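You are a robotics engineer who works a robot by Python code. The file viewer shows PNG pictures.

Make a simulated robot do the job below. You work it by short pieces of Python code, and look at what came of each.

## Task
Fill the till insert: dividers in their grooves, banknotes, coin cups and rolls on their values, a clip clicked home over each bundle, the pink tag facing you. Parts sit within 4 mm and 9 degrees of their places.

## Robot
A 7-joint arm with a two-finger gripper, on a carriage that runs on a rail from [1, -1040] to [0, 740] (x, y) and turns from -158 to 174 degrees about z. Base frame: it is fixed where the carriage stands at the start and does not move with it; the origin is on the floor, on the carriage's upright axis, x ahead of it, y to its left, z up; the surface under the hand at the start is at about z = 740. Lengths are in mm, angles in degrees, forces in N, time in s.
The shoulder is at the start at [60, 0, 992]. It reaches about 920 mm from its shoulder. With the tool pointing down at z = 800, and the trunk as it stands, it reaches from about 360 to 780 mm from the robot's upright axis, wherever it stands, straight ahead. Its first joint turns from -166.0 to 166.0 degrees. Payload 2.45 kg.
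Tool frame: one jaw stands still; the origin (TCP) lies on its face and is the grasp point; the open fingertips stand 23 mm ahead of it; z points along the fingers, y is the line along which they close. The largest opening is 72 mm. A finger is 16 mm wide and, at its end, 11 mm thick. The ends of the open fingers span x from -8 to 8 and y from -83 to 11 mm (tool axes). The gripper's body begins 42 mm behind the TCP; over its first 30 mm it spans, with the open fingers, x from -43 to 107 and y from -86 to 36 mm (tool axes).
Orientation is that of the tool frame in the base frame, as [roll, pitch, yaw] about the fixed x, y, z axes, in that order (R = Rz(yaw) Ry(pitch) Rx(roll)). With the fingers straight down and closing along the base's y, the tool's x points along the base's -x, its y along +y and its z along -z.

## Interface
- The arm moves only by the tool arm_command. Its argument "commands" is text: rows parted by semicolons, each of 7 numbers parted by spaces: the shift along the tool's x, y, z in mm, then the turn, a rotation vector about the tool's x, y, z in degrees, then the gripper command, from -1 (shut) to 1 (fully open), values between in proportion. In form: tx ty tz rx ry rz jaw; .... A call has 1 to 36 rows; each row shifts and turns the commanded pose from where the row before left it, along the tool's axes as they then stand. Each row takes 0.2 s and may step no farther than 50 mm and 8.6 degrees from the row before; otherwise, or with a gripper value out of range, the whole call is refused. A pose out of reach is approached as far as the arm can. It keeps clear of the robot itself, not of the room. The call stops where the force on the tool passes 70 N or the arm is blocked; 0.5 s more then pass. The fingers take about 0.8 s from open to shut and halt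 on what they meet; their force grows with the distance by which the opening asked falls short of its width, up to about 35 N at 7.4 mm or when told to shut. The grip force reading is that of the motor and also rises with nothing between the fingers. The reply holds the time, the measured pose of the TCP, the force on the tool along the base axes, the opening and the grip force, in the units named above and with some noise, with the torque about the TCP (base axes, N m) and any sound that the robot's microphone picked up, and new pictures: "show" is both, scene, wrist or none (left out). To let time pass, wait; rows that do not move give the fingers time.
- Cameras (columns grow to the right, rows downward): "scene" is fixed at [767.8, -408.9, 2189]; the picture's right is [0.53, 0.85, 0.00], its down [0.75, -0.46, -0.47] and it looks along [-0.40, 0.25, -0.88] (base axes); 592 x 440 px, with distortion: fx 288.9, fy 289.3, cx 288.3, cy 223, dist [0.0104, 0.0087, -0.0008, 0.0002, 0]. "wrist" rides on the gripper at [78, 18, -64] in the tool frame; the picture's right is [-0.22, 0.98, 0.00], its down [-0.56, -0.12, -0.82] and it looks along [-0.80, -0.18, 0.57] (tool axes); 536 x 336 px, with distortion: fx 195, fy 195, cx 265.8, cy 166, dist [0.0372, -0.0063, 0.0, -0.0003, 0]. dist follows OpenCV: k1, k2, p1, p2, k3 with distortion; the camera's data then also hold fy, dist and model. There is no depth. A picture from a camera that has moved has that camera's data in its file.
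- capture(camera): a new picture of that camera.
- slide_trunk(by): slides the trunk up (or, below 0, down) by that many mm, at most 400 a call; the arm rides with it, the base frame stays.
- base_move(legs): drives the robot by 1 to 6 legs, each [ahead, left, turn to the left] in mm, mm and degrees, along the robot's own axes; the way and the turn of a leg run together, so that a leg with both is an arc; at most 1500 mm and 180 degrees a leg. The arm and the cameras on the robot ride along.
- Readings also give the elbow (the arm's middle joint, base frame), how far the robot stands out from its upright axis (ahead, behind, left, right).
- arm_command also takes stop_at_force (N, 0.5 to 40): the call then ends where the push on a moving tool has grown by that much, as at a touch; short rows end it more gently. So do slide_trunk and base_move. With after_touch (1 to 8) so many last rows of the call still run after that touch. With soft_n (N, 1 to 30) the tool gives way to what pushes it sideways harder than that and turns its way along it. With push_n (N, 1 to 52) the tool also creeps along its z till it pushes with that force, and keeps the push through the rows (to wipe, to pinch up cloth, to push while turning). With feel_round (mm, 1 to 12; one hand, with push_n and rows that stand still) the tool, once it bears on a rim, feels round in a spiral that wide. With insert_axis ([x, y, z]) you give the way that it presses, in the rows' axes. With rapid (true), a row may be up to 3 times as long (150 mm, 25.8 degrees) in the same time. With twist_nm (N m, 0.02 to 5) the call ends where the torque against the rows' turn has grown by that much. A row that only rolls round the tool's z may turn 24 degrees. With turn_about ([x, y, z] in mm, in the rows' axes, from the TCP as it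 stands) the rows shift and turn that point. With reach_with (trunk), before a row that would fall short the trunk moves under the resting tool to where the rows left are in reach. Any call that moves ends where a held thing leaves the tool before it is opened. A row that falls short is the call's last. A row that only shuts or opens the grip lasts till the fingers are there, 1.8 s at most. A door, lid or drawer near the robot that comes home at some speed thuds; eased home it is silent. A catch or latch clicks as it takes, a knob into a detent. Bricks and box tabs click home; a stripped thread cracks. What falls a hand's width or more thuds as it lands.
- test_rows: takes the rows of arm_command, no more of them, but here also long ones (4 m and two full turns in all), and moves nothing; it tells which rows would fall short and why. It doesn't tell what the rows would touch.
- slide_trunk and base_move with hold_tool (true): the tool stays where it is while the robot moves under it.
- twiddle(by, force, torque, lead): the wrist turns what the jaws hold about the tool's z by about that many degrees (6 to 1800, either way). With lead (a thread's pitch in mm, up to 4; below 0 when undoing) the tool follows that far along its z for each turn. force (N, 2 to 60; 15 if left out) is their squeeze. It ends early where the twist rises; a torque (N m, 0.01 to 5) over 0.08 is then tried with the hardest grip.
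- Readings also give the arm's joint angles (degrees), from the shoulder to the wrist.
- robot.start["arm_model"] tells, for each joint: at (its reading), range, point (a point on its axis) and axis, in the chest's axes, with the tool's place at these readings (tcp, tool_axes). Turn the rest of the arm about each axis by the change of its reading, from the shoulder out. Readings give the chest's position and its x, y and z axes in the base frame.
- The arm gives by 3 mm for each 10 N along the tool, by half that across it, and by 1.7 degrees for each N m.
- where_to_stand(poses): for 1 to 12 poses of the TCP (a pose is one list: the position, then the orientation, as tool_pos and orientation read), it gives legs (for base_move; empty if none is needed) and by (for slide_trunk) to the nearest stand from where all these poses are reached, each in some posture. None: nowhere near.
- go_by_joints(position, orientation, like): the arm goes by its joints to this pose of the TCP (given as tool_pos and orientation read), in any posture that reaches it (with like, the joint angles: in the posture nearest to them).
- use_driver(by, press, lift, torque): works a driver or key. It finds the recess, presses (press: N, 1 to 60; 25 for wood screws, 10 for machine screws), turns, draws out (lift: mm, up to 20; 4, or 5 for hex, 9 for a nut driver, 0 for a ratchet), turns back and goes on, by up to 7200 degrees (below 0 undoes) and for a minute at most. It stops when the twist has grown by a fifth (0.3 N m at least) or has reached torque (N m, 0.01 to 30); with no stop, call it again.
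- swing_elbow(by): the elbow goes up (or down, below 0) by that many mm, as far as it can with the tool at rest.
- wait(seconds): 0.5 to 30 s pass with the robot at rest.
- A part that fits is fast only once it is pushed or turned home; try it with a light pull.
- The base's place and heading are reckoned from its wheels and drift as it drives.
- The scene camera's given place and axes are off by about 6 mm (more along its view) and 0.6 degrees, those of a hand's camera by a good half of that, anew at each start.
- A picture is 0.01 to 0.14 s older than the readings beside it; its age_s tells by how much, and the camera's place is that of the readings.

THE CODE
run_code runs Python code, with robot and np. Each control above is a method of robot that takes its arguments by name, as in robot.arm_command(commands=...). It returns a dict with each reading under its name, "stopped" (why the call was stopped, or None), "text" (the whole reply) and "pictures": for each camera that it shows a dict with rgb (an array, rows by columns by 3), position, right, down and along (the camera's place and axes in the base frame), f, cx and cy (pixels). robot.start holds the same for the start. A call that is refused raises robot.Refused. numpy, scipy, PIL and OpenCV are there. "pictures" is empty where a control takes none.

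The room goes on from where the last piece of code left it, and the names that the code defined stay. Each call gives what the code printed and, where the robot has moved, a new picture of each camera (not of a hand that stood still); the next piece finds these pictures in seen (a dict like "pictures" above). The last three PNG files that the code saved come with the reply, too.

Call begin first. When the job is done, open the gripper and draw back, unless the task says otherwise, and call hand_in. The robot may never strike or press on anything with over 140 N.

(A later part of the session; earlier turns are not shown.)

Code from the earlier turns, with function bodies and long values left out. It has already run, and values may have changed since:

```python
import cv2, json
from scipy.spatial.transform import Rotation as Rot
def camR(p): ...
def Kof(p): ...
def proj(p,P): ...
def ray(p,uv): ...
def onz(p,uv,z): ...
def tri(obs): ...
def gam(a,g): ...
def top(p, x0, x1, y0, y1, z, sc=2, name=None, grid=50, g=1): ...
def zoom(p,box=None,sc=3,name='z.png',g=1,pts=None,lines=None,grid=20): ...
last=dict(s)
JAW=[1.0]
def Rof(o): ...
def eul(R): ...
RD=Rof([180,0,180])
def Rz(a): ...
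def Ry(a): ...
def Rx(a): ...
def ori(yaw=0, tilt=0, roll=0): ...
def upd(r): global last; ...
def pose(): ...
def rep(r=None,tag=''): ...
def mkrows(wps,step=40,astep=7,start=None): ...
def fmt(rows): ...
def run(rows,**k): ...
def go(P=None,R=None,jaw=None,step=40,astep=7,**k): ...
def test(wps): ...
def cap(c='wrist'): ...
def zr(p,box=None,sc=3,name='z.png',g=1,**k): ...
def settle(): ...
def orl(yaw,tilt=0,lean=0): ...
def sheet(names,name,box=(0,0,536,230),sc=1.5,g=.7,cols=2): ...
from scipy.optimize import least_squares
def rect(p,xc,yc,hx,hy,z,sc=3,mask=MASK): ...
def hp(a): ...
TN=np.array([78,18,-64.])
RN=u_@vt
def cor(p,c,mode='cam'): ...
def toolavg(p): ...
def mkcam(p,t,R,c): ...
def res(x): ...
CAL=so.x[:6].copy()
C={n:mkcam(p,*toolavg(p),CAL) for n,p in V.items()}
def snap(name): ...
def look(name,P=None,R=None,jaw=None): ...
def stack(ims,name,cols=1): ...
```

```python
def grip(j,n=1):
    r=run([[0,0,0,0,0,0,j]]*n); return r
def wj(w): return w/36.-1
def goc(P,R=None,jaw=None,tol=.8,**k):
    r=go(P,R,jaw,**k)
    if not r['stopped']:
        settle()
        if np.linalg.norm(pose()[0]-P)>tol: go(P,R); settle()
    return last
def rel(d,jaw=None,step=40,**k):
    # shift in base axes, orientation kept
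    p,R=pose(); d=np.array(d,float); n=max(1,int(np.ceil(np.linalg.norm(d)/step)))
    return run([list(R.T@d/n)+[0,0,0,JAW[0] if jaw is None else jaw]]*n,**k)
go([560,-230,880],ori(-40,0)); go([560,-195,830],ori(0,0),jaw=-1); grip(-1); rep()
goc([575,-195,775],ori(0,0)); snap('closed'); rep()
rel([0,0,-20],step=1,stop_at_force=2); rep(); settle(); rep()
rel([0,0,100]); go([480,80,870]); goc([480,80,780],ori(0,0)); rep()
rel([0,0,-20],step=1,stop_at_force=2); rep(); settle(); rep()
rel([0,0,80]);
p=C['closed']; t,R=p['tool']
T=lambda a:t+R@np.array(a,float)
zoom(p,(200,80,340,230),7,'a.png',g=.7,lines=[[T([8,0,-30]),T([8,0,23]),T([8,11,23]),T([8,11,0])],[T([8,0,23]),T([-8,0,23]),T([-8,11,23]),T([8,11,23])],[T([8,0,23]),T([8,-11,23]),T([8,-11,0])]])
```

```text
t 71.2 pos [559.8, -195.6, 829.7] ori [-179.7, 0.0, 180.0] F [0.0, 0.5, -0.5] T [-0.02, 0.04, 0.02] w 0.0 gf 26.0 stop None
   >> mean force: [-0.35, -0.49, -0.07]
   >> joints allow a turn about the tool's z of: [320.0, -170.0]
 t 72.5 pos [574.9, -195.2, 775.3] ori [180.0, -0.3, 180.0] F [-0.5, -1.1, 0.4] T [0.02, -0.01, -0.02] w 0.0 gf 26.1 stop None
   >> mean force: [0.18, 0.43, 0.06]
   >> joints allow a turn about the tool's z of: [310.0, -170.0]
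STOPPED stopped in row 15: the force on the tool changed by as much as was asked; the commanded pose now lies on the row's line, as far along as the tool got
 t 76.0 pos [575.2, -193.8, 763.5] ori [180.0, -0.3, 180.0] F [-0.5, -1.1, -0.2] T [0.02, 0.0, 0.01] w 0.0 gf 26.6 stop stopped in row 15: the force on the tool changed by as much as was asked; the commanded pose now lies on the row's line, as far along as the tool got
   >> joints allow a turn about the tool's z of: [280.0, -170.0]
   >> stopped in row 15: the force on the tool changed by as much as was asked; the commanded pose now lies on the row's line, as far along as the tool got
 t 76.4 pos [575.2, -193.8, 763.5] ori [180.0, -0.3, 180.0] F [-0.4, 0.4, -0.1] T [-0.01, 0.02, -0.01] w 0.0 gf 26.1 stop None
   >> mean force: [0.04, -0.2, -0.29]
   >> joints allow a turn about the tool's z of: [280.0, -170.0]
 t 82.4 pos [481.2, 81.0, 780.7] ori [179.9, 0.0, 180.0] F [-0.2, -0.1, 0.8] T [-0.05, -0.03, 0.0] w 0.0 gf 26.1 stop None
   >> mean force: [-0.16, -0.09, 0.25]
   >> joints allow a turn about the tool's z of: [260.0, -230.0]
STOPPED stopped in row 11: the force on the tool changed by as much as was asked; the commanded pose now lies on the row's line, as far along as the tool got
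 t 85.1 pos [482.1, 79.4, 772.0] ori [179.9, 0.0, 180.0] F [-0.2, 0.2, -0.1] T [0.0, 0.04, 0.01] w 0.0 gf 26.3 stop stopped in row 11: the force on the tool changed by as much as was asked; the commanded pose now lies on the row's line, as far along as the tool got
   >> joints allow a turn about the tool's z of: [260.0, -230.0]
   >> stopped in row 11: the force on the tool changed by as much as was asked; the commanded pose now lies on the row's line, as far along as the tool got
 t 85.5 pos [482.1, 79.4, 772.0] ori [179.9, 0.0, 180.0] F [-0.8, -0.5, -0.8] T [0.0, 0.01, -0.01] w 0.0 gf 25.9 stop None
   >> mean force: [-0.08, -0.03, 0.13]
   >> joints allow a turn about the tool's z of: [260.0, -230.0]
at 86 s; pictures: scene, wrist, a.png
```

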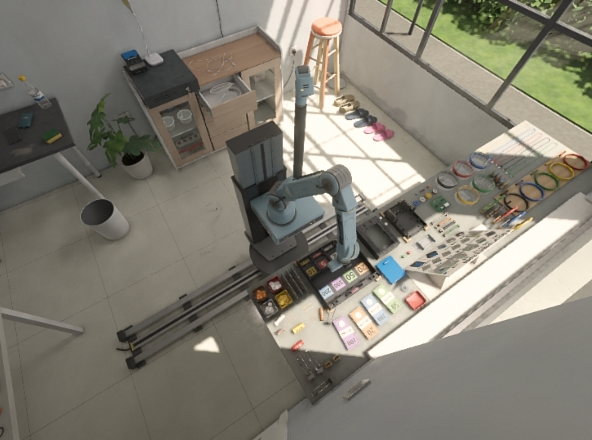

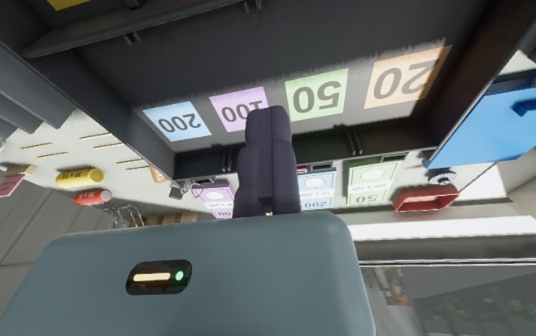

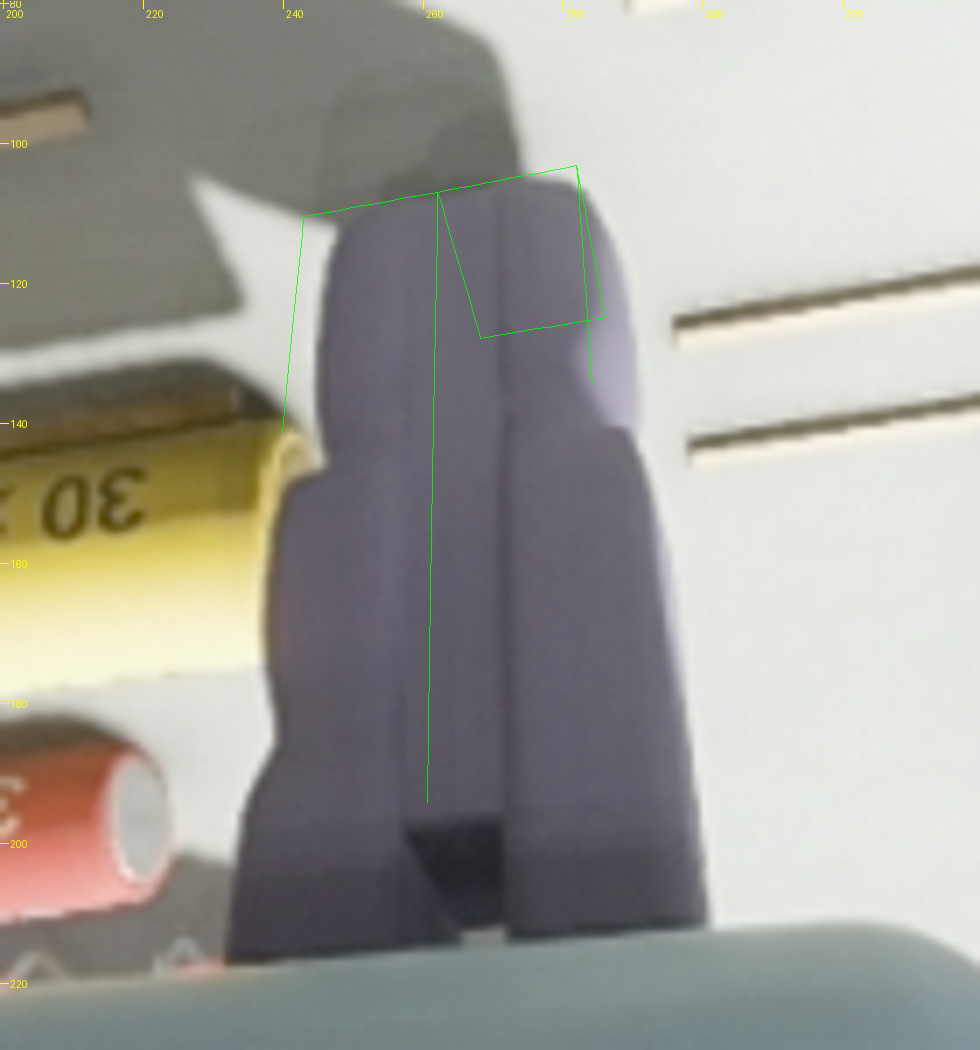

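```python
go([416,-113,860],ori(0,0),jaw=wj(14))
goc([415.7,-112.5,815],ori(0,0)); p=snap('dv1a'); rep()
goc([415.7,-112.5,784],ori(0,0),step=10); p2=snap('dv1b'); rep()
L=[[[338,y,783.5],[493.5,y,783.5]] for y in (-115.7,-146,-176.3)]
stack([zoom(q,(160,0,380,220),3.5,None,g=.7,lines=L) for q in (p,p2)],'a.png',2)
stack([top(C[n],x0,x0+24,-185,-105,783.5,8,None,5,.7) for n in ['d2','d3','a','dv1a'] for x0 in (326,482)],'b.png',2)
```

```text
t 90.2 pos [416.4, -110.6, 816.2] ori [-179.9, 0.0, -180.0] F [0.1, 0.4, 0.1] T [-0.01, 0.01, 0.03] w 13.9 gf 0.1 stop None
   >> mean force: [0.08, 0.07, -0.48]
   >> joints allow a turn about the tool's z of: [340.0, -210.0]
 t 93.1 pos [416.1, -110.6, 784.3] ori [180.0, -0.1, 179.8] F [0.0, 0.2, 0.5] T [0.02, 0.0, -0.03] w 13.9 gf 0.1 stop None
   >> mean force: [0.09, 0.19, -0.23]
   >> joints allow a turn about the tool's z of: [290.0, -210.0]
at 93 s; pictures: scene, wrist, a.png, b.png
```

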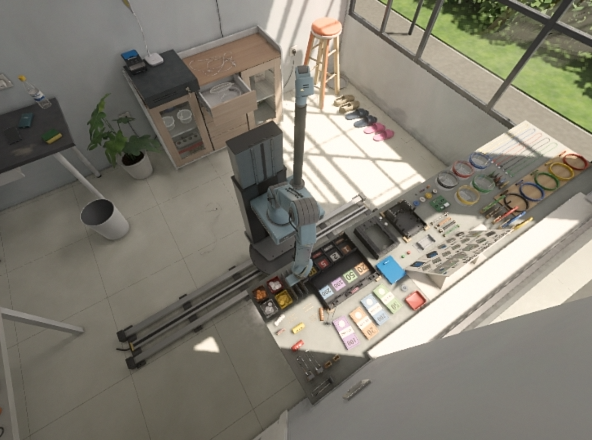

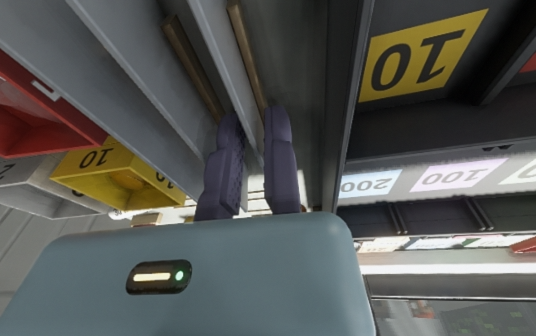

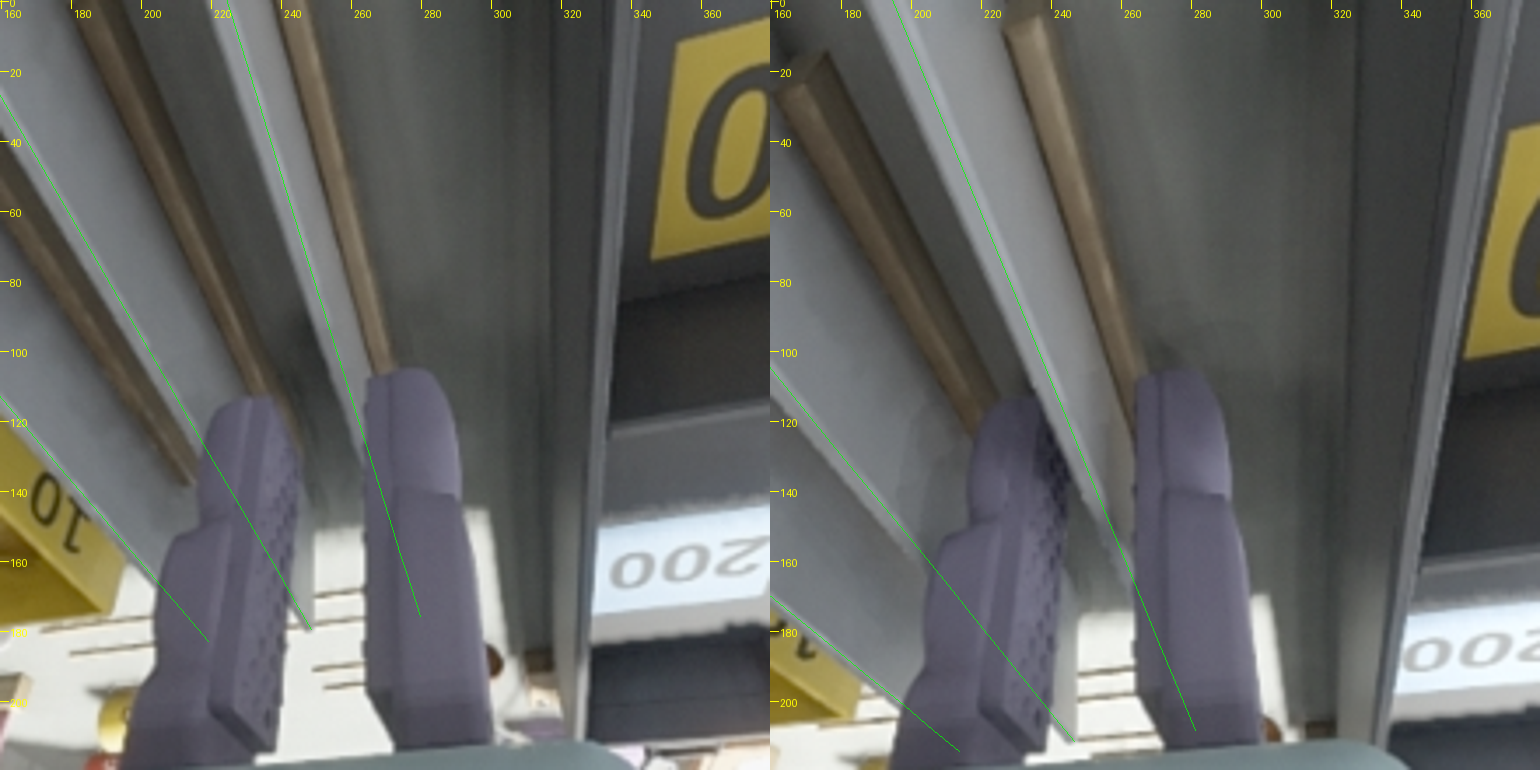

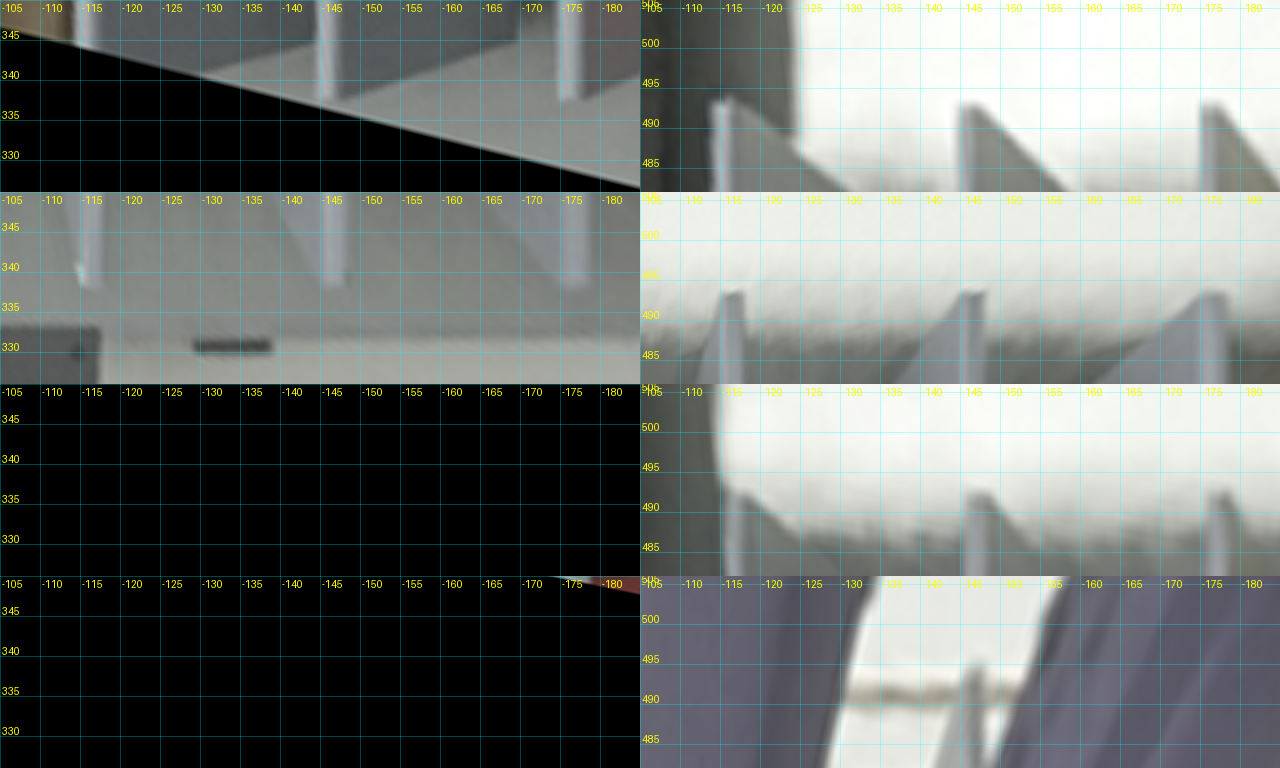

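```python
rel([0,-2.8,0]); settle(); rep(); p=snap('x'); print(np.round(p['tool'][0],1))
grip(-1); settle(); rep(); p=snap('dv1g'); print(np.round(p['tool'][0],1))
rel([0,0,20],step=4); rep(); rel([0,0,60]); settle(); rep()
def camtool(p):
    Rc=camR(p); u_,_,vt=np.linalg.svd(Rc); Rc=u_@vt; R=Rc.T@RN; return p['position']-R@TN,R
acc=np.zeros(3); 
for d in [(0,0,0),(0,1,0),(0,1,0),(0,1,0),(0,1,0),(0,1,0),(0,-1,0),(0,-1,0),(0,-1,0),(0,-1,0),(0,-1,0),(1,0,0),(1,0,0),(1,0,0),(-1,0,0),(-1,0,0),(-1,0,0),(0,0,5),(0,0,-5),(0,0,5),(0,0,-5)]:
    run([[-d[0],d[1],-d[2],0,0,0,-1]]); settle(); acc+=d; q=cap(); t,R=camtool(q)
    print(d,np.round(np.array(last['tool_pos'])-acc,1),np.round(t-acc,1),np.round(Rot.from_matrix(pose()[1]@RD.T).as_rotvec(degrees=True),2),np.round(Rot.from_matrix(R@RD.T).as_rotvec(degrees=True),2),last['joint angles'])
```

```text
t 94.3 pos [417.3, -115.1, 783.5] ori [180.0, -0.1, 179.8] F [-0.2, -0.2, 0.2] T [-0.02, -0.04, 0.01] w 13.9 gf 0.1 stop None
   >> mean force: [0.1, -0.14, -0.17]
   >> joints allow a turn about the tool's z of: [290.0, -210.0]
[ 416.2 -115.2  782.9]
 t 95.6 pos [415.7, -118.7, 783.6] ori [-179.5, -0.2, -180.0] F [0.2, -7.2, -0.8] T [-0.22, 0.02, -0.01] w 3.2 gf 31.6 stop None
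   >> mean force: [-0.44, -7.42, 0.27]
   >> joints allow a turn about the tool's z of: [290.0, -210.0]
[ 414.8 -118.6  782.5]
 t 97.0 pos [416.1, -113.8, 804.7] ori [180.0, -0.1, -179.9] F [0.2, -0.4, -1.5] T [0.02, 0.03, 0.01] w 2.7 gf 31.7 stop None
   >> joints allow a turn about the tool's z of: [290.0, -210.0]
 t 98.3 pos [415.4, -114.3, 862.8] ori [180.0, -0.1, -179.9] F [0.1, -0.7, 0.3] T [-0.01, -0.01, 0.01] w 2.7 gf 32.0 stop None
   >> mean force: [0.57, -0.21, -0.01]
   >> joints allow a turn about the tool's z of: [340.0, -200.0]
(0, 0, 0) [ 415.4 -114.3  862.7] [ 414.1 -115.3  861.5] [-0.   0.1  0.1] [0.02 0.13 0.03] [2.4, 28.8, -18.8, 131.4, 16.7, 26.5, -47.5]
(0, 1, 0) [ 415.4 -115.3  862.7] [ 414.  -116.3  861.5] [-0.   0.1  0.1] [0.02 0.13 0.03] [2.4, 28.8, -18.8, 131.4, 16.7, 26.5, -47.5]
(0, 1, 0) [ 415.3 -115.1  862.8] [ 415.6 -115.9  862.2] [-0.   0.1  0.1] [-0.    0.15  0.11] [2.1, 28.7, -19.0, 131.4, 16.6, 26.7, -47.3]
(0, 1, 0) [ 415.7 -114.6  864.6] [ 414.4 -115.2  861.7] [-0.   0.1  0.1] [ 0.03  0.11 -0.01] [2.0, 28.6, -19.0, 131.5, 16.5, 26.7, -47.2]
(0, 1, 0) [ 415.8 -115.5  864. ] [ 414.1 -116.1  862.6] [-0.   0.1  0.1] [ 0.04  0.09 -0.  ] [1.7, 28.4, -19.1, 131.6, 16.4, 26.8, -47.0]
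(0, 1, 0) [ 415.7 -115.2  864. ] [ 414.5 -115.6  863.7] [-0.   0.1  0.1] [-0.    0.08  0.1 ] [1.5, 28.4, -19.1, 131.6, 16.4, 26.8, -46.8]
(0, -1, 0) [ 414.9 -114.4  864. ] [ 413.9 -116.   862.1] [-0.   0.1  0.1] [ 0.08  0.12 -0.06] [1.7, 28.4, -19.1, 131.6, 16.5, 26.8, -47.0]
(0, -1, 0) [ 414.5 -113.9  863.4] [ 414.3 -115.   862. ] [-0.   0.1  0.1] [0.01 0.18 0.01] [1.9, 28.4, -19.0, 131.7, 16.5, 26.7, -47.1]
(0, -1, 0) [ 416.1 -114.9  863.6] [ 414.4 -115.5  863. ] [-0.   0.1  0.1] [-0.06  0.16  0.05] [2.1, 28.5, -19.0, 131.5, 16.4, 26.8, -47.3]
(0, -1, 0) [ 415.1 -114.7  863.7] [ 413.7 -116.   862.8] [-0.   0.1  0.1] [-0.03  0.09 -0.03] [2.3, 28.5, -19.0, 131.4, 16.3, 26.9, -47.4]
(0, -1, 0) [ 414.3 -114.7  863.6] [ 411.8 -114.7  863.3] [-0.   0.1  0.1] [ 0.03  0.11 -0.06] [2.5, 28.5, -19.0, 131.4, 16.3, 26.8, -47.6]
(1, 0, 0) [ 414.6 -114.5  864.1] [ 414.4 -114.8  861.5] [-0.   0.1  0.1] [ 0.05  0.1  -0.02] [2.4, 28.6, -19.0, 131.2, 16.3, 27.0, -47.4]
(1, 0, 0) [ 415.4 -114.1  864.4] [ 414.8 -115.4  861.5] [-0.   0.1  0.1] [0.03 0.21 0.06] [2.3, 28.7, -19.0, 131.0, 16.2, 27.1, -47.3]
(1, 0, 0) [ 416.2 -115.5  863.5] [ 414.1 -114.9  861.9] [-0.   0.1  0.1] [0.09 0.1  0.03] [2.3, 28.8, -19.0, 130.8, 16.2, 27.2, -47.4]
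(-1, 0, 0) [ 414.5 -114.9  864.2] [ 414.4 -115.7  862.9] [-0.   0.1  0.1] [0.07 0.14 0.01] [2.3, 28.6, -19.1, 131.0, 16.1, 27.2, -47.4]
(-1, 0, 0) [ 416.  -114.2  864.3] [ 413.9 -114.7  864. ] [-0.   0.1  0.1] [-0.01  0.12  0.12] [2.3, 28.5, -19.1, 131.2, 16.1, 27.1, -47.4]
(-1, 0, 0) [ 415.2 -114.9  863.3] [ 413.1 -115.3  863.2] [-0.   0.1  0.1] [ 0.06  0.05 -0.04] [2.5, 28.4, -19.0, 131.4, 16.2, 26.9, -47.5]
(0, 0, 5) [ 414.9 -115.3  862.7] [ 414.4 -115.3  861.8] [-0.   0.1  0.1] [-0.05  0.11  0.08] [1.9, 27.9, -19.5, 131.3, 15.5, 27.7, -47.1]
(0, 0, -5) [ 414.5 -114.9  863.3] [ 414.7 -115.2  862.6] [-0.   0.1  0.1] [-0.02  0.11  0.07] [2.5, 28.5, -18.9, 131.4, 16.2, 26.8, -47.4]
(0, 0, 5) [ 415.3 -114.9  864.3] [ 413.2 -115.5  862.7] [-0.   0.1  0.1] [-0.04  0.09 -0.01] [2.0, 27.9, -19.5, 131.3, 15.4, 27.8, -47.1]
(0, 0, -5) [ 415.6 -114.5  864.9] [ 414.  -114.7  862.7] [-0.   0.1  0.1] [0.03 0.14 0.03] [2.5, 28.5, -18.8, 131.4, 16.2, 26.8, -47.4]
at 119 s; pictures: scene, wrist
```

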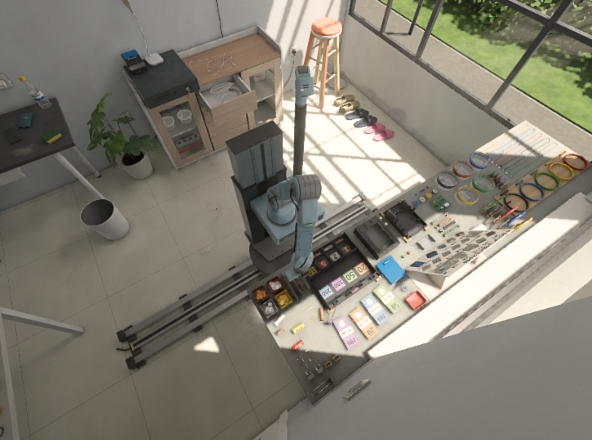

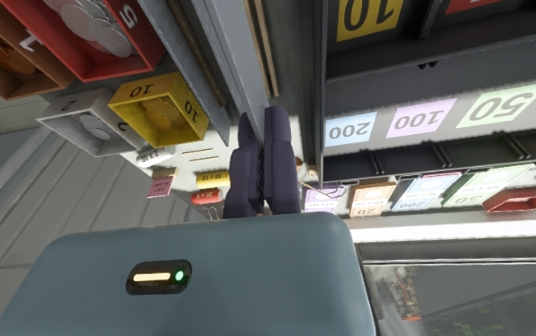

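```python
p=snap('dv1h'); t,R=p['tool']
def TL(p,pts):
    t,R=p['tool']; return [t+R@np.array(a,float) for a in pts]
L2=[[[338,y,783.5],[493.5,y,783.5]] for y in (-146,-176.3)]+[[[330,-73,783],[620,-73,783]]]
ims=[zoom(C['x'],(160,0,380,220),3.5,None,g=.7,lines=L),zoom(C['dv1g'],(160,0,380,220),3.5,None,g=.7,lines=L2+[TL(C['dv1g'],[(78,0,0),(-78,0,0)]),TL(C['dv1g'],[(78,0,43),(-78,0,43)])]),
 zoom(p,(160,0,380,220),3.5,None,g=.7),zoom(p,(160,0,380,220),3.5,None,g=.7,lines=L2+[TL(p,[(78,0,0),(-78,0,0)]),TL(p,[(78,-3,0),(-78,-3,0)]),TL(p,[(78,0,43),(-78,0,43)])])]
stack(ims,'a.png',2)
```

```text
at 119 s; pictures: a.png
```

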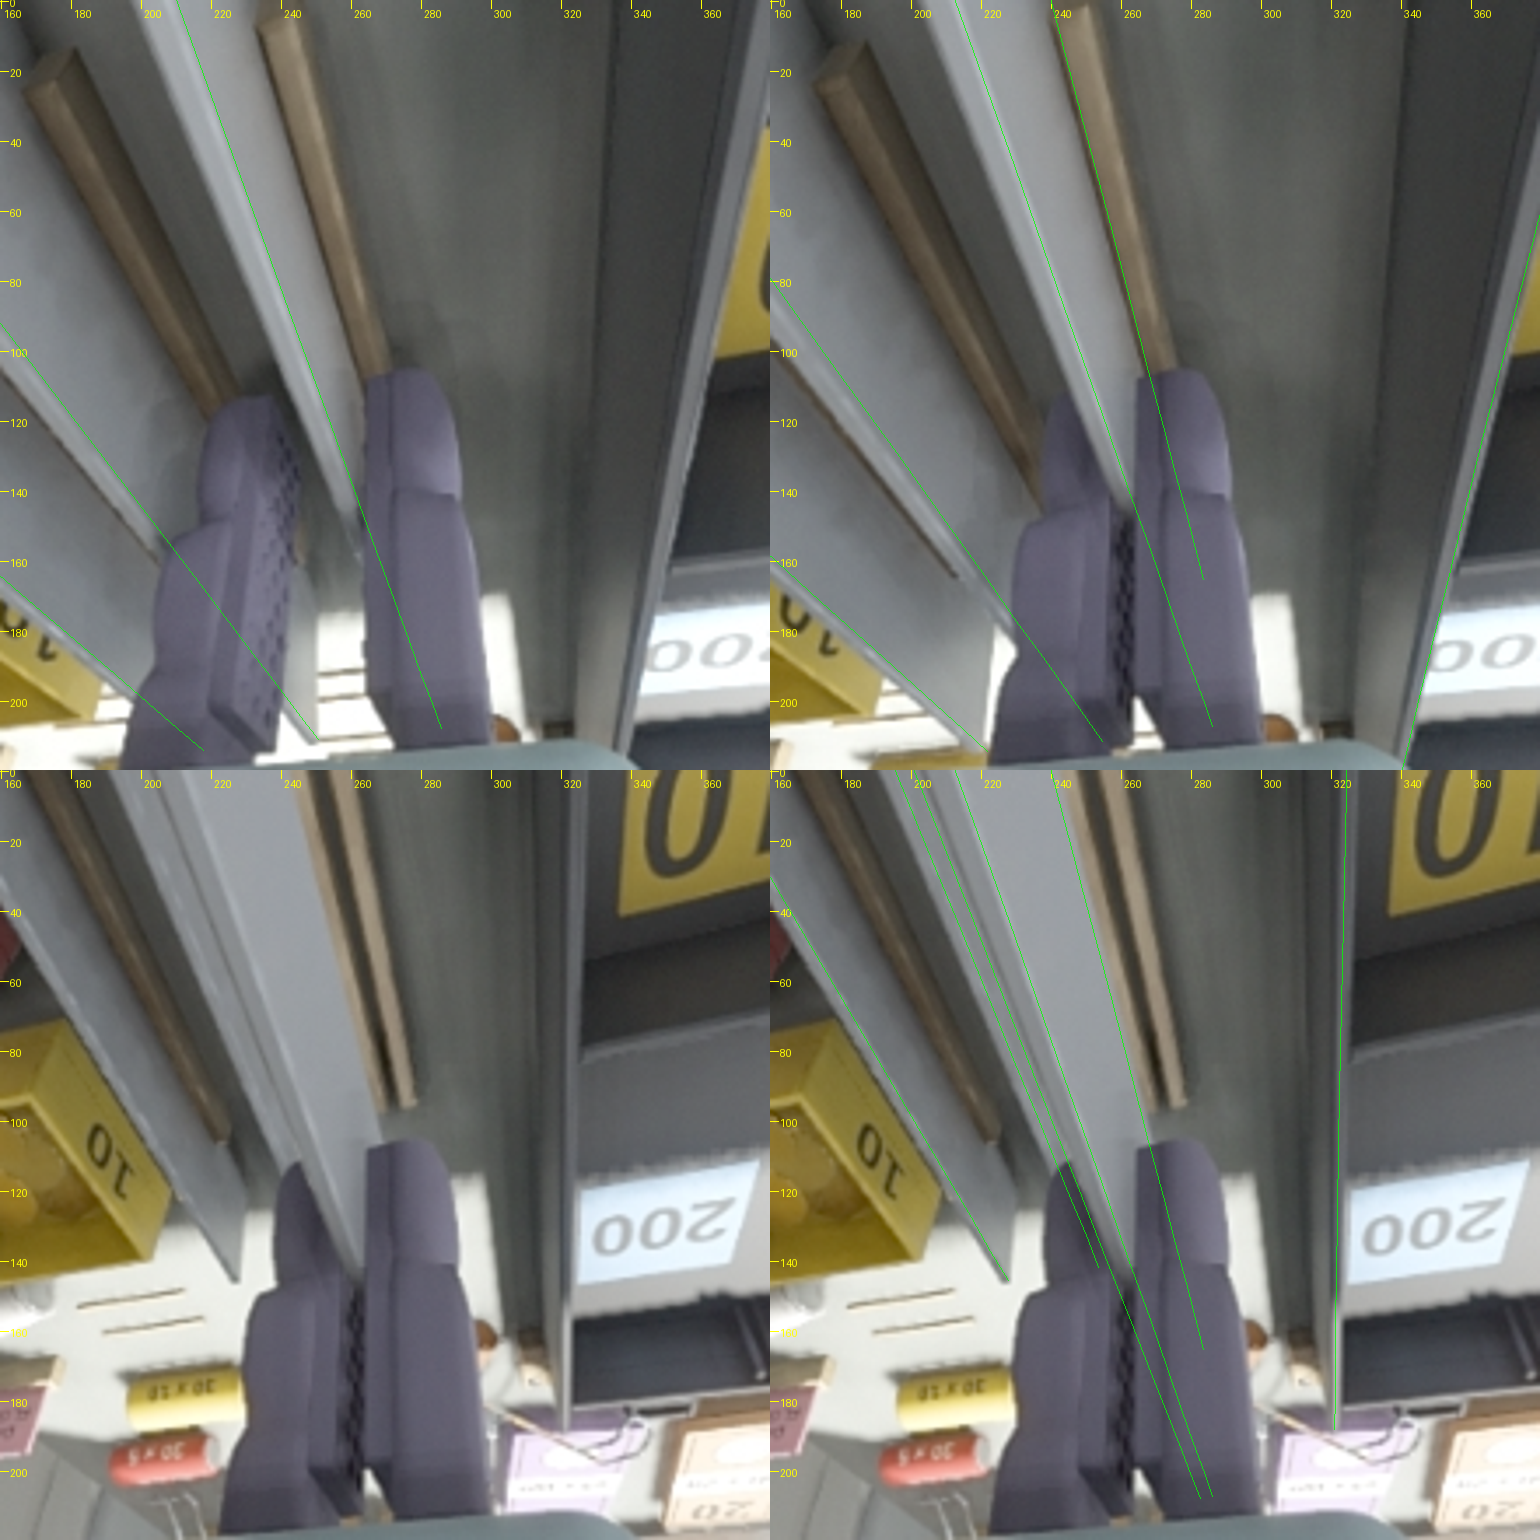

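```python
ZF=747.04
LM={'20':('e',540,194.7,ZF,16,20),'50':('t7',539,118,ZF,16,20),'100':('t4',538.7,38,ZF,16,20),'200':('t4',538.5,-38,ZF,16,20),
 '1':('t8',409.7,199,ZF,14,14),'2':('t5',407,115,ZF,14,14),'5':('t7',409.5,41,ZF,14,14),'10':('t7',409.3,-34.7,ZF,14,14),
 'R1':('t8',348,196,ZF,8,22),'R2':('t5',348,119,ZF,8,22),'R5':('t3',348,42,ZF,8,22),'R10':('t3',348,-35,ZF,8,22),
 's1':('d',607.7,196,783,8,14),'s2':('c',607.7,119.5,783,8,14),'s3':('c',607.7,42.5,783,8,14),'pk':('c',612,81,783,6,22)}
MASKB=np.ones((336,536),np.uint8)
cv2.fillPoly(MASKB,[np.array([(258,100),(292,100),(305,208),(350,212),(368,250),(380,336),(0,336),(0,300),(35,235),(258,208)])],0)
def reloc(p,names=None,thr=.8,verbose=True,sp=1.2,sr=.12,S=5):
    ob=[]
    for n in (names or LM):
        ref,x,y,z,hx,hy=LM[n]
        uv=proj(p,[x,y,z])
        if not np.isfinite(uv).all(): continue
        T,_=rect(C[ref],x,y,hx+8,hy+8,z); T=hp(T)[24:-24,24:-24]
        a,m=rect(p,x,y,hx+S+8,hy+S+8,z,mask=MASKB); k=int((S+8)*3)
        if m[k:-k,k:-k].min()==0: continue
        r=cv2.matchTemplate(hp(a)[24:-24,24:-24],T,cv2.TM_CCOEFF_NORMED); i,j=np.unravel_index(r.argmax(),r.shape)
        if r.max()<thr or min(i,j)==0 or i==r.shape[0]-1 or j==r.shape[1]-1: continue
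        di=.5*(r[i-1,j]-r[i+1,j])/(r[i-1,j]-2*r[i,j]+r[i+1,j]); dj=.5*(r[i,j-1]-r[i,j+1])/(r[i,j-1]-2*r[i,j]+r[i,j+1])
        P=np.array([x-(i+di-3*S)/3,y-(j+dj-3*S)/3,z]); ob.append((n,np.array([x,y,z]),proj(p,P),r.max()))
    t,R=p['tool']
    mk=lambda d: mkcam(p,t+d[:3],Rot.from_rotvec(np.radians(d[3:])).as_matrix()@R,CAL)
    def res(d):
        q=mk(d); return np.r_[np.concatenate([(proj(q,o[1])-o[2])/.3 for o in ob]) if ob else [],d[:3]/sp,d[3:]/sr]
    so=least_squares(res,np.zeros(6),loss='soft_l1'); q=mk(so.x)
    if verbose: print('reloc',[(o[0],round(float(o[3]),2),np.round(proj(q,o[1])-o[2],1).tolist()) for o in ob],'\n  d',np.round(so.x,2),'tool',np.round(q['tool'][0],2),'rot',np.round(Rot.from_matrix(q['tool'][1]@RD.T).as_rotvec(degrees=True),2))
    return q
go([518,158.4,860],ori(0,0)); go([518,158.4,832],ori(0,0)); settle(); rep()
p=reloc(snap('dv1p'))
```

```text
t 122.7 pos [517.5, 158.3, 832.4] ori [-180.0, 0.1, 179.7] F [-0.2, 0.5, -0.5] T [-0.02, -0.02, 0.01] w 2.7 gf 32.2 stop None
   >> mean force: [-0.07, -0.03, -0.14]
   >> joints allow a turn about the tool's z of: [280.0, -220.0]
reloc [('20', 0.99, [-0.0, -0.0]), ('100', 0.99, [-0.0, 0.0]), ('200', 0.99, [0.0, 0.0])] 
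  d [ 0.44 -0.19 -0.12 -0.01 -0.01  0.04] tool [517.63 157.92 831.5 ] rot [-0.09 -0.09 -0.26]
at 123 s; pictures: scene, wrist
```

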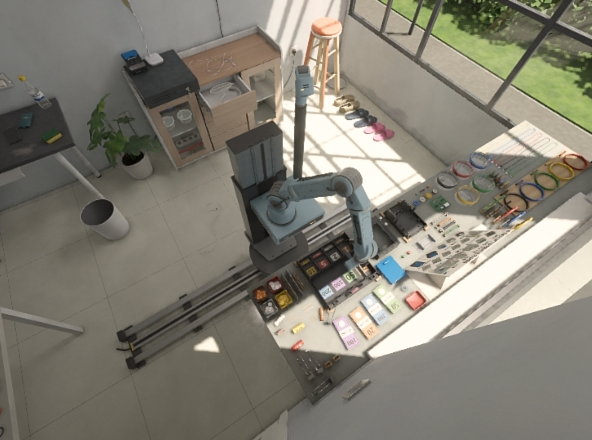

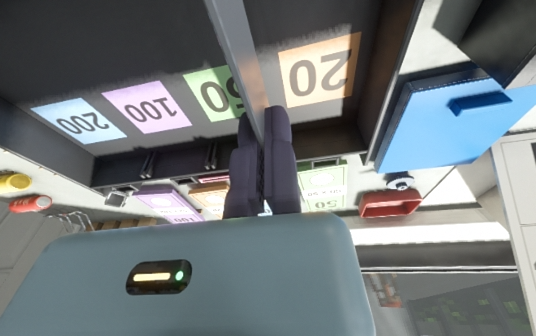

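```python
def nudge(d=(0,0,0),rv=(0,0,0),**k):
    p,R=pose(); return run([list(R.T@np.array(d,float))+list(R.T@np.array(rv,float))+[JAW[0]]],**k)
def mf():
    r=run([[0,0,0,0,0,0,JAW[0]]]*3); print('  pos',r['tool_pos'],'meanF',r.get('mean force'),'T',r['ft_torque'],'w',r['gripper_width'],[l for l in r['text'].split('\n') if 'sound' in l.lower() or 'heard' in l.lower()]); return r
nudge((0.3,0.2,0),(0,0,.25)); 
rel([0,0,-14],step=1,stop_at_force=2.5); mf()
```

```text
STOPPED stopped in row 9: the force on the tool changed by as much as was asked; the commanded pose now lies on the row's line, as far along as the tool got
  pos [518.0, 158.3, 825.1] meanF [0.3, 0.12, -0.41] T [0.02, -0.03, 0.0] w 2.7 []
at 126 s; pictures: scene, wrist
```

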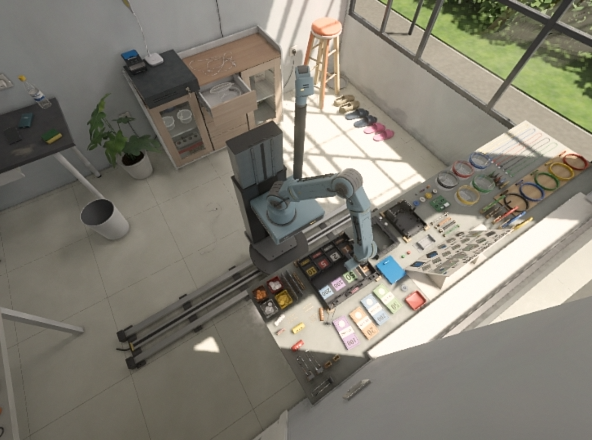

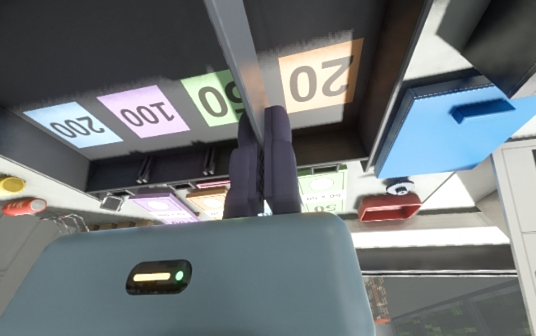

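```python
def ft(n=4):
    F=[];T=[]
    for i in range(n):
        r=run([[0,0,0,0,0,0,JAW[0]]]*2); F.append(r.get('mean force',r['contact_force'])); T.append(r['ft_torque'])
    F=np.mean(F,0);T=np.mean(T,0); print('  pos',r['tool_pos'],'F',np.round(F,1),'T',np.round(T,3)); return F,T
for i in range(4):
    nudge((0,0,-.8)); F,T=ft()
    if F[2]>2: break
p=reloc(snap('dv1p'))
```

```text
pos [518.0, 158.2, 825.1] F [-0.   0.  -0.5] T [-0.01  -0.002 -0.005]
  pos [517.8, 157.3, 824.5] F [-0.1 -0.1 -0. ] T [-0.002  0.008 -0.005]
  pos [517.9, 159.3, 823.4] F [ 0.2 -0.  -0.1] T [-0.01 -0.01 -0.01]
  pos [517.9, 159.3, 823.4] F [ 0.1 -0.1 -0.3] T [-0.012  0.018  0.005]
reloc [('50', 0.86, [-0.0, -0.0]), ('100', 0.99, [-0.1, 0.0]), ('200', 0.99, [0.1, -0.0])] 
  d [-0.54 -0.17 -0.8   0.02  0.01  0.  ] tool [517.33 158.3  821.92] rot [-0.15 -0.07  0.21]
at 136 s; pictures: scene, wrist
```

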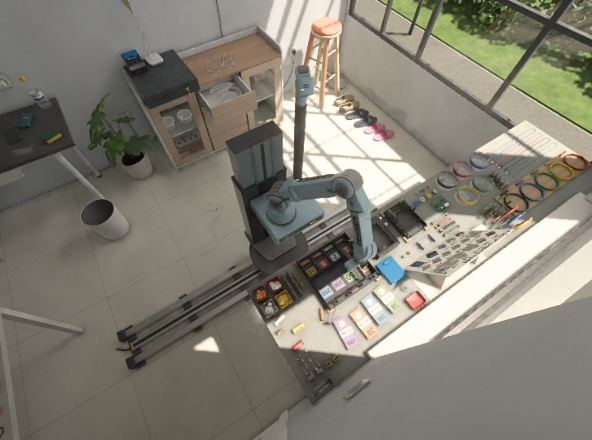

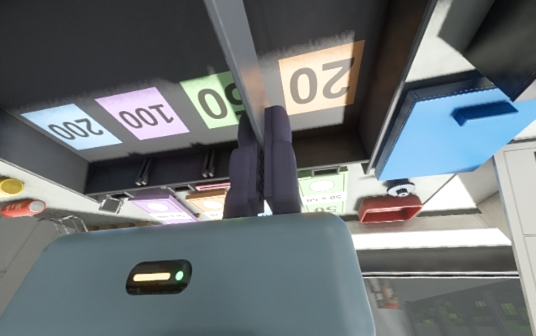

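```python
rel([0,0,-8],step=1,stop_at_force=3.5); ft(2)
p=reloc(snap('dv1p'))
```

```text
pos [517.9, 157.4, 813.5] F [ 0.3  0.3 -0.3] T [ 0.03 -0.05 -0.02]
reloc [('20', 0.99, [0.1, -0.0]), ('50', 0.84, [-0.1, 0.1]), ('100', 0.99, [-0.0, 0.0]), ('200', 0.99, [0.1, -0.0])] 
  d [ 0.16  0.48  0.11  0.03 -0.    0.02] tool [517.35 157.87 813.29] rot [-0.11 -0.1   0.18]
at 139 s; pictures: scene, wrist
```

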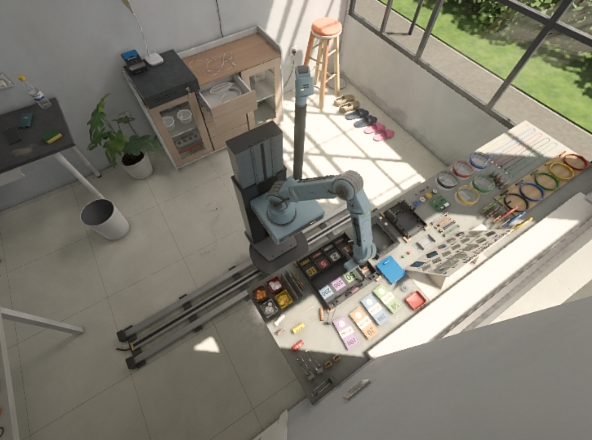

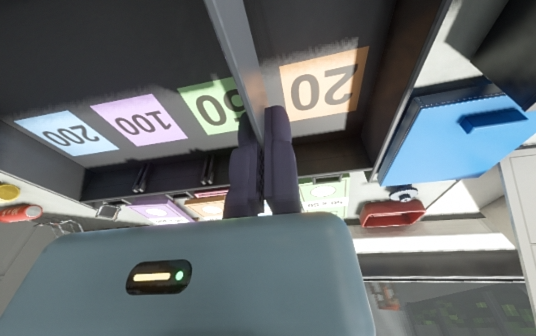

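```python
rel([0,0,-30],step=2,stop_at_force=6); rep(); ft(2)
p=reloc(snap('dv1p'))
```

```text
STOPPED stopped in row 14: the force on the tool changed by as much as was asked; the commanded pose now lies on the row's line, as far along as the tool got
 t 142.1 pos [518.2, 158.6, 792.0] ori [-179.8, 0.0, -179.9] F [0.2, 0.3, 0.9] T [0.01, 0.05, -0.02] w 2.7 gf 31.9 stop stopped in row 14: the force on the tool changed by as much as was asked; the commanded pose now lies on the row's line, as far along as the tool got
   >> joints allow a turn about the tool's z of: [280.0, -230.0]
   >> stopped in row 14: the force on the tool changed by as much as was asked; the commanded pose now lies on the row's line, as far along as the tool got
  pos [518.1, 158.6, 792.0] F [0.2 0.1 0.5] T [0.    0.07  0.005]
reloc [('50', 0.82, [0.0, 0.0]), ('100', 0.99, [-0.1, -0.0]), ('200', 0.99, [0.1, -0.0])] 
  d [ 0.42 -0.14 -0.4   0.03 -0.    0.02] tool [517.82 158.08 790.51] rot [-0.13  0.    0.15]
at 143 s; pictures: scene, wrist
```

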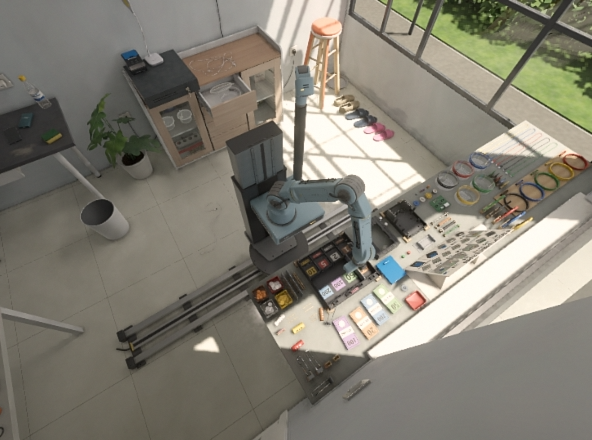

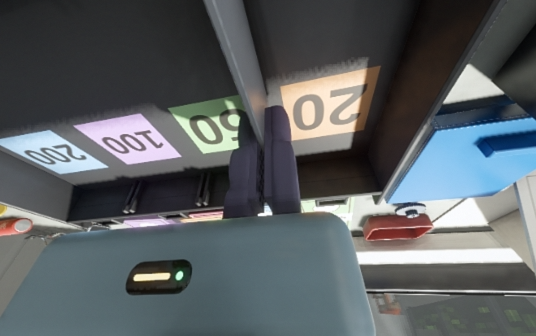

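```python
grip(wj(12)); rel([0,2.5,0]); rel([0,0,70]); p=look('dv1done',[480,100,870],ori(0,20))
zoom(p,(200,0,536,230),4,'a.png',g=.7)
def pickdiv(yc,name):
    go([416,yc+4,860],ori(0,0),jaw=wj(13)); go([415.7,yc+3.5,815],ori(0,0)); settle()
    go([415.7,yc+3.5,783.8],ori(0,0),step=10); settle(); p=snap(name); print(np.round(p['tool'][0],1)); return p
p=pickdiv(-146.2,'dv2a')
top(p,370,440,-185,-120,783.5,8,'b.png',5,.7)
```

```text
dv1done t 146.6 pos [480.6, 100.9, 870.6] ori [180.0, -19.6, 179.9] F [0.2, -0.9, 0.4] T [0.04, 0.02, 0.0] w 11.9 gf 0.0 stop None
   >> mean force: [0.03, -0.17, -0.67]
   >> joints allow a turn about the tool's z of: [300.0, -200.0]
[ 415.4 -144.3  784. ]
at 151 s; pictures: scene, wrist, a.png, b.png
```

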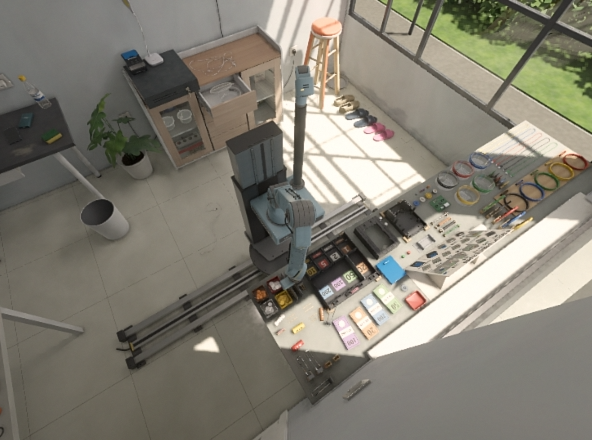

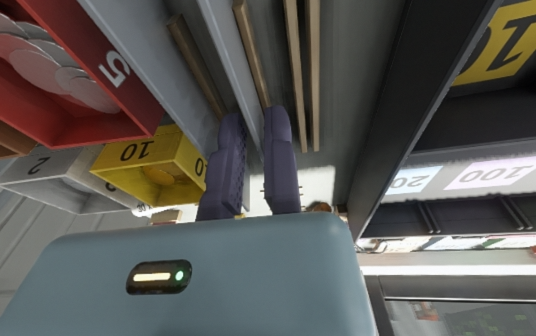

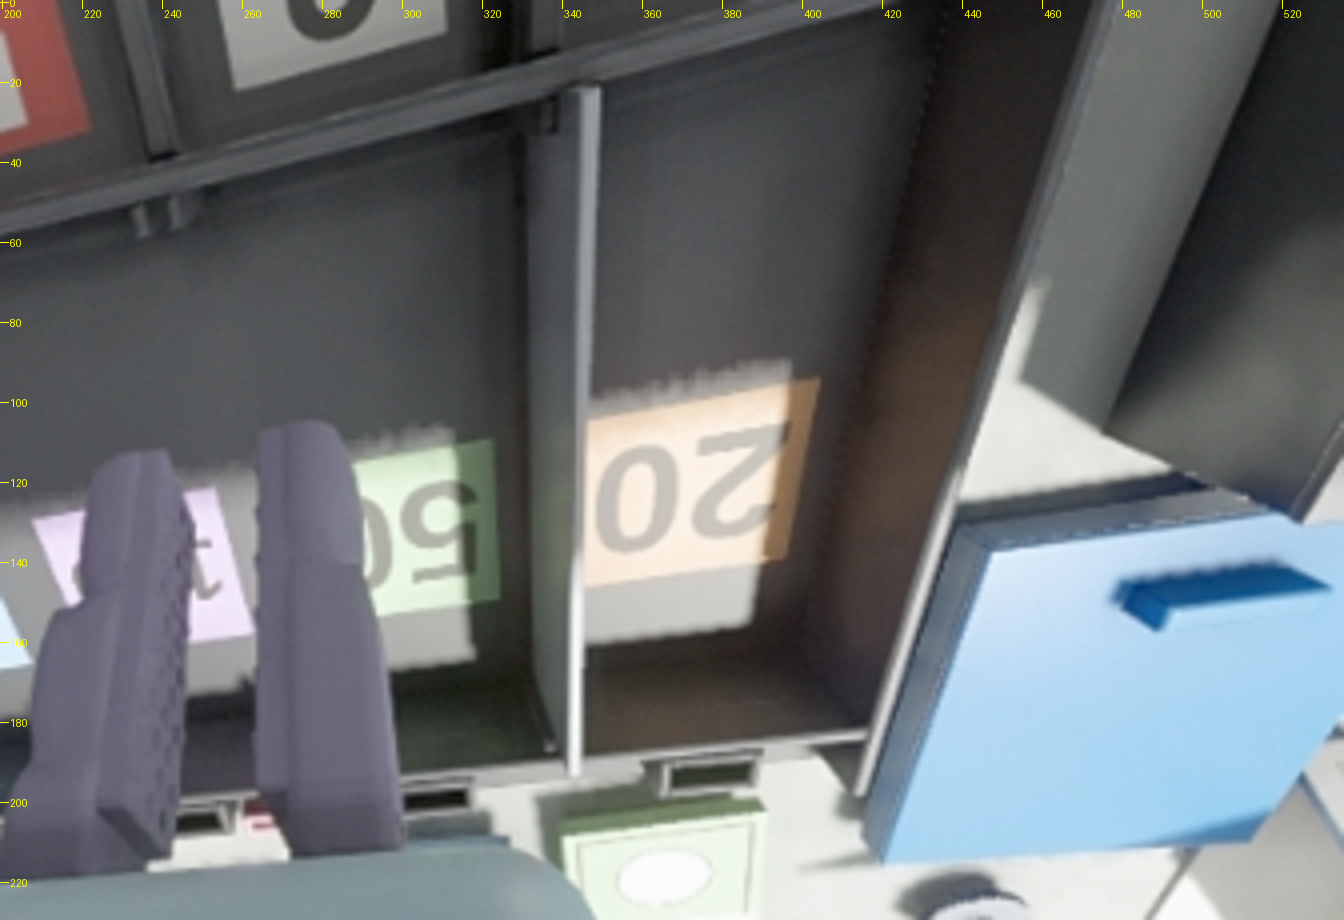

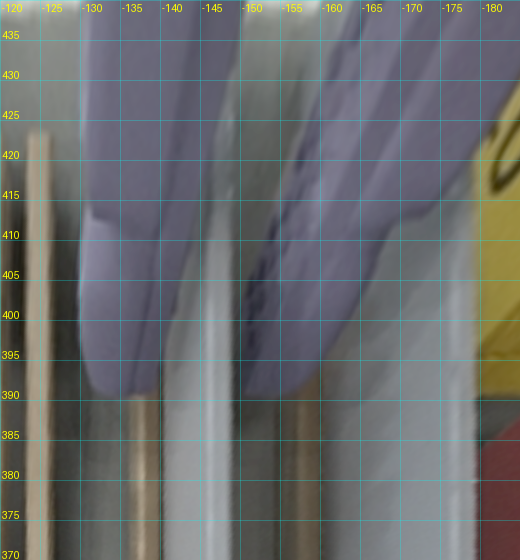

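```python
rel([0,-2,0]); grip(-1); ft(1); p=snap('dv2g'); print(np.round(p['tool'][0],1),np.round(C['dv1g']['tool'][0],1))
stack([top(C[n],360,470,-185,-100,750,5,None,5,.7) for n in ('dv1g','dv2g','d3')],'a.png',3)
```

```text
pos [414.8, -147.7, 785.2] F [-0.1 -3.8 -0. ] T [-0.15  0.02 -0.03]
[ 415.1 -147.9  784.3] [ 414.8 -118.6  782.5]
at 153 s; pictures: scene, wrist, a.png
```

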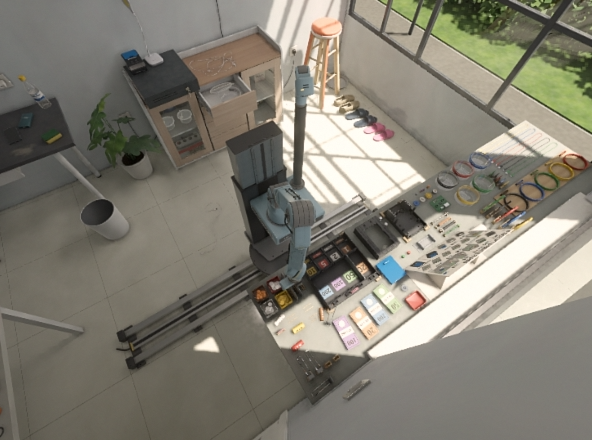

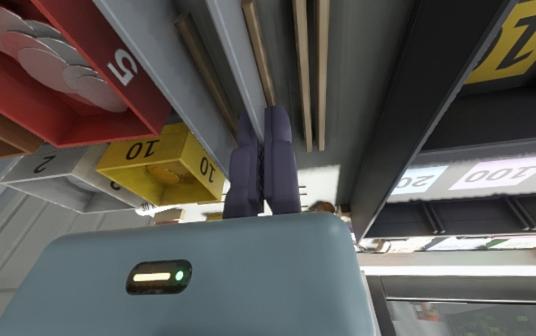

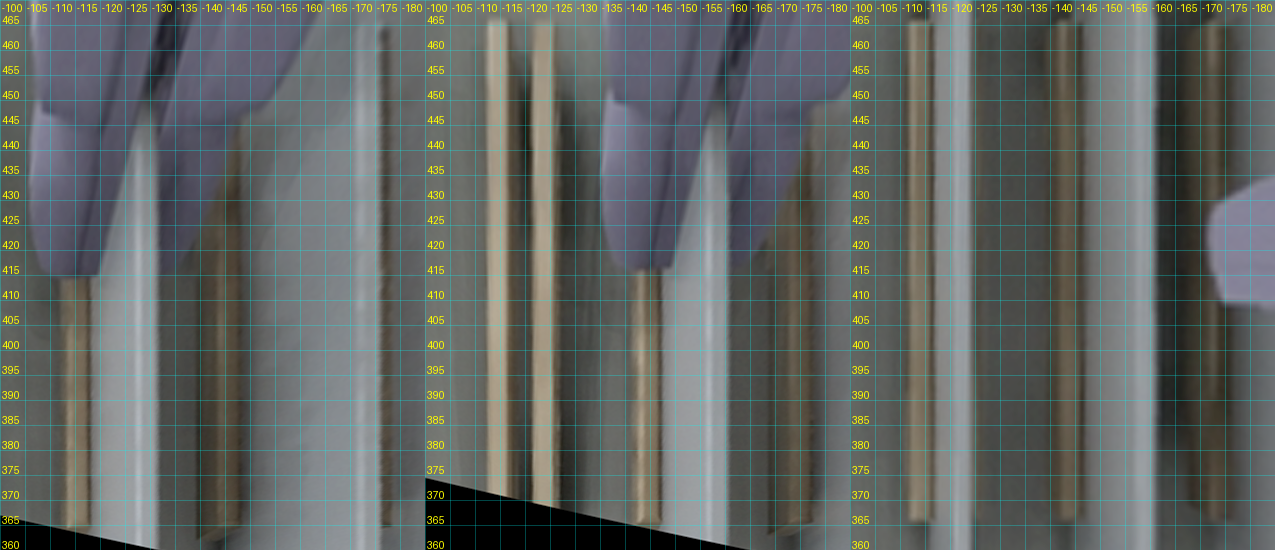

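```python
def servo(P,R=RD,n=4,tol=.35,rtol=.12,name='sv',**k):
    for i in range(n):
        settle(); q=reloc(snap(name),verbose=False,**k); t,Rq=q['tool']
        e=np.array(P)-t; rv=Rot.from_matrix(R@Rq.T).as_rotvec(degrees=True)
        print('  servo err',np.round(e,2),np.round(rv,2))
        if (np.abs(e[:2]).max()<tol and abs(e[2])<1.5 and np.abs(rv).max()<rtol) or i==n-1: break
        nudge(e,rv)
    C[name]=q; return q
def putdiv(y,x=517.6):
    rel([0,0,20],step=4); rel([0,0,60]); go([x,y,862],ori(0,0)); go([x,y,832],ori(0,0))
    servo([x,y,832],Rz(.05)@RD)
    r=rel([0,0,-16],step=1,stop_at_force=3.5); ft(1); return r
putdiv(81.7)
```

```text
servo err [-1.72  0.58  1.5 ] [-0.02 -0.25 -0.16]
  servo err [-0.02 -0.44  0.79] [0.17 0.02 0.2 ]
  servo err [0.39 0.75 0.06] [0.16 0.02 0.23]
  servo err [-1.01  0.55  0.28] [-0.21  0.27 -0.28]
STOPPED stopped in row 7: the force on the tool changed by as much as was asked; the commanded pose now lies on the row's line, as far along as the tool got
  pos [518.7, 81.6, 828.1] F [-0.8  0.   0.4] T [0.   0.01 0.05]
at 164 s; pictures: scene, wrist
```

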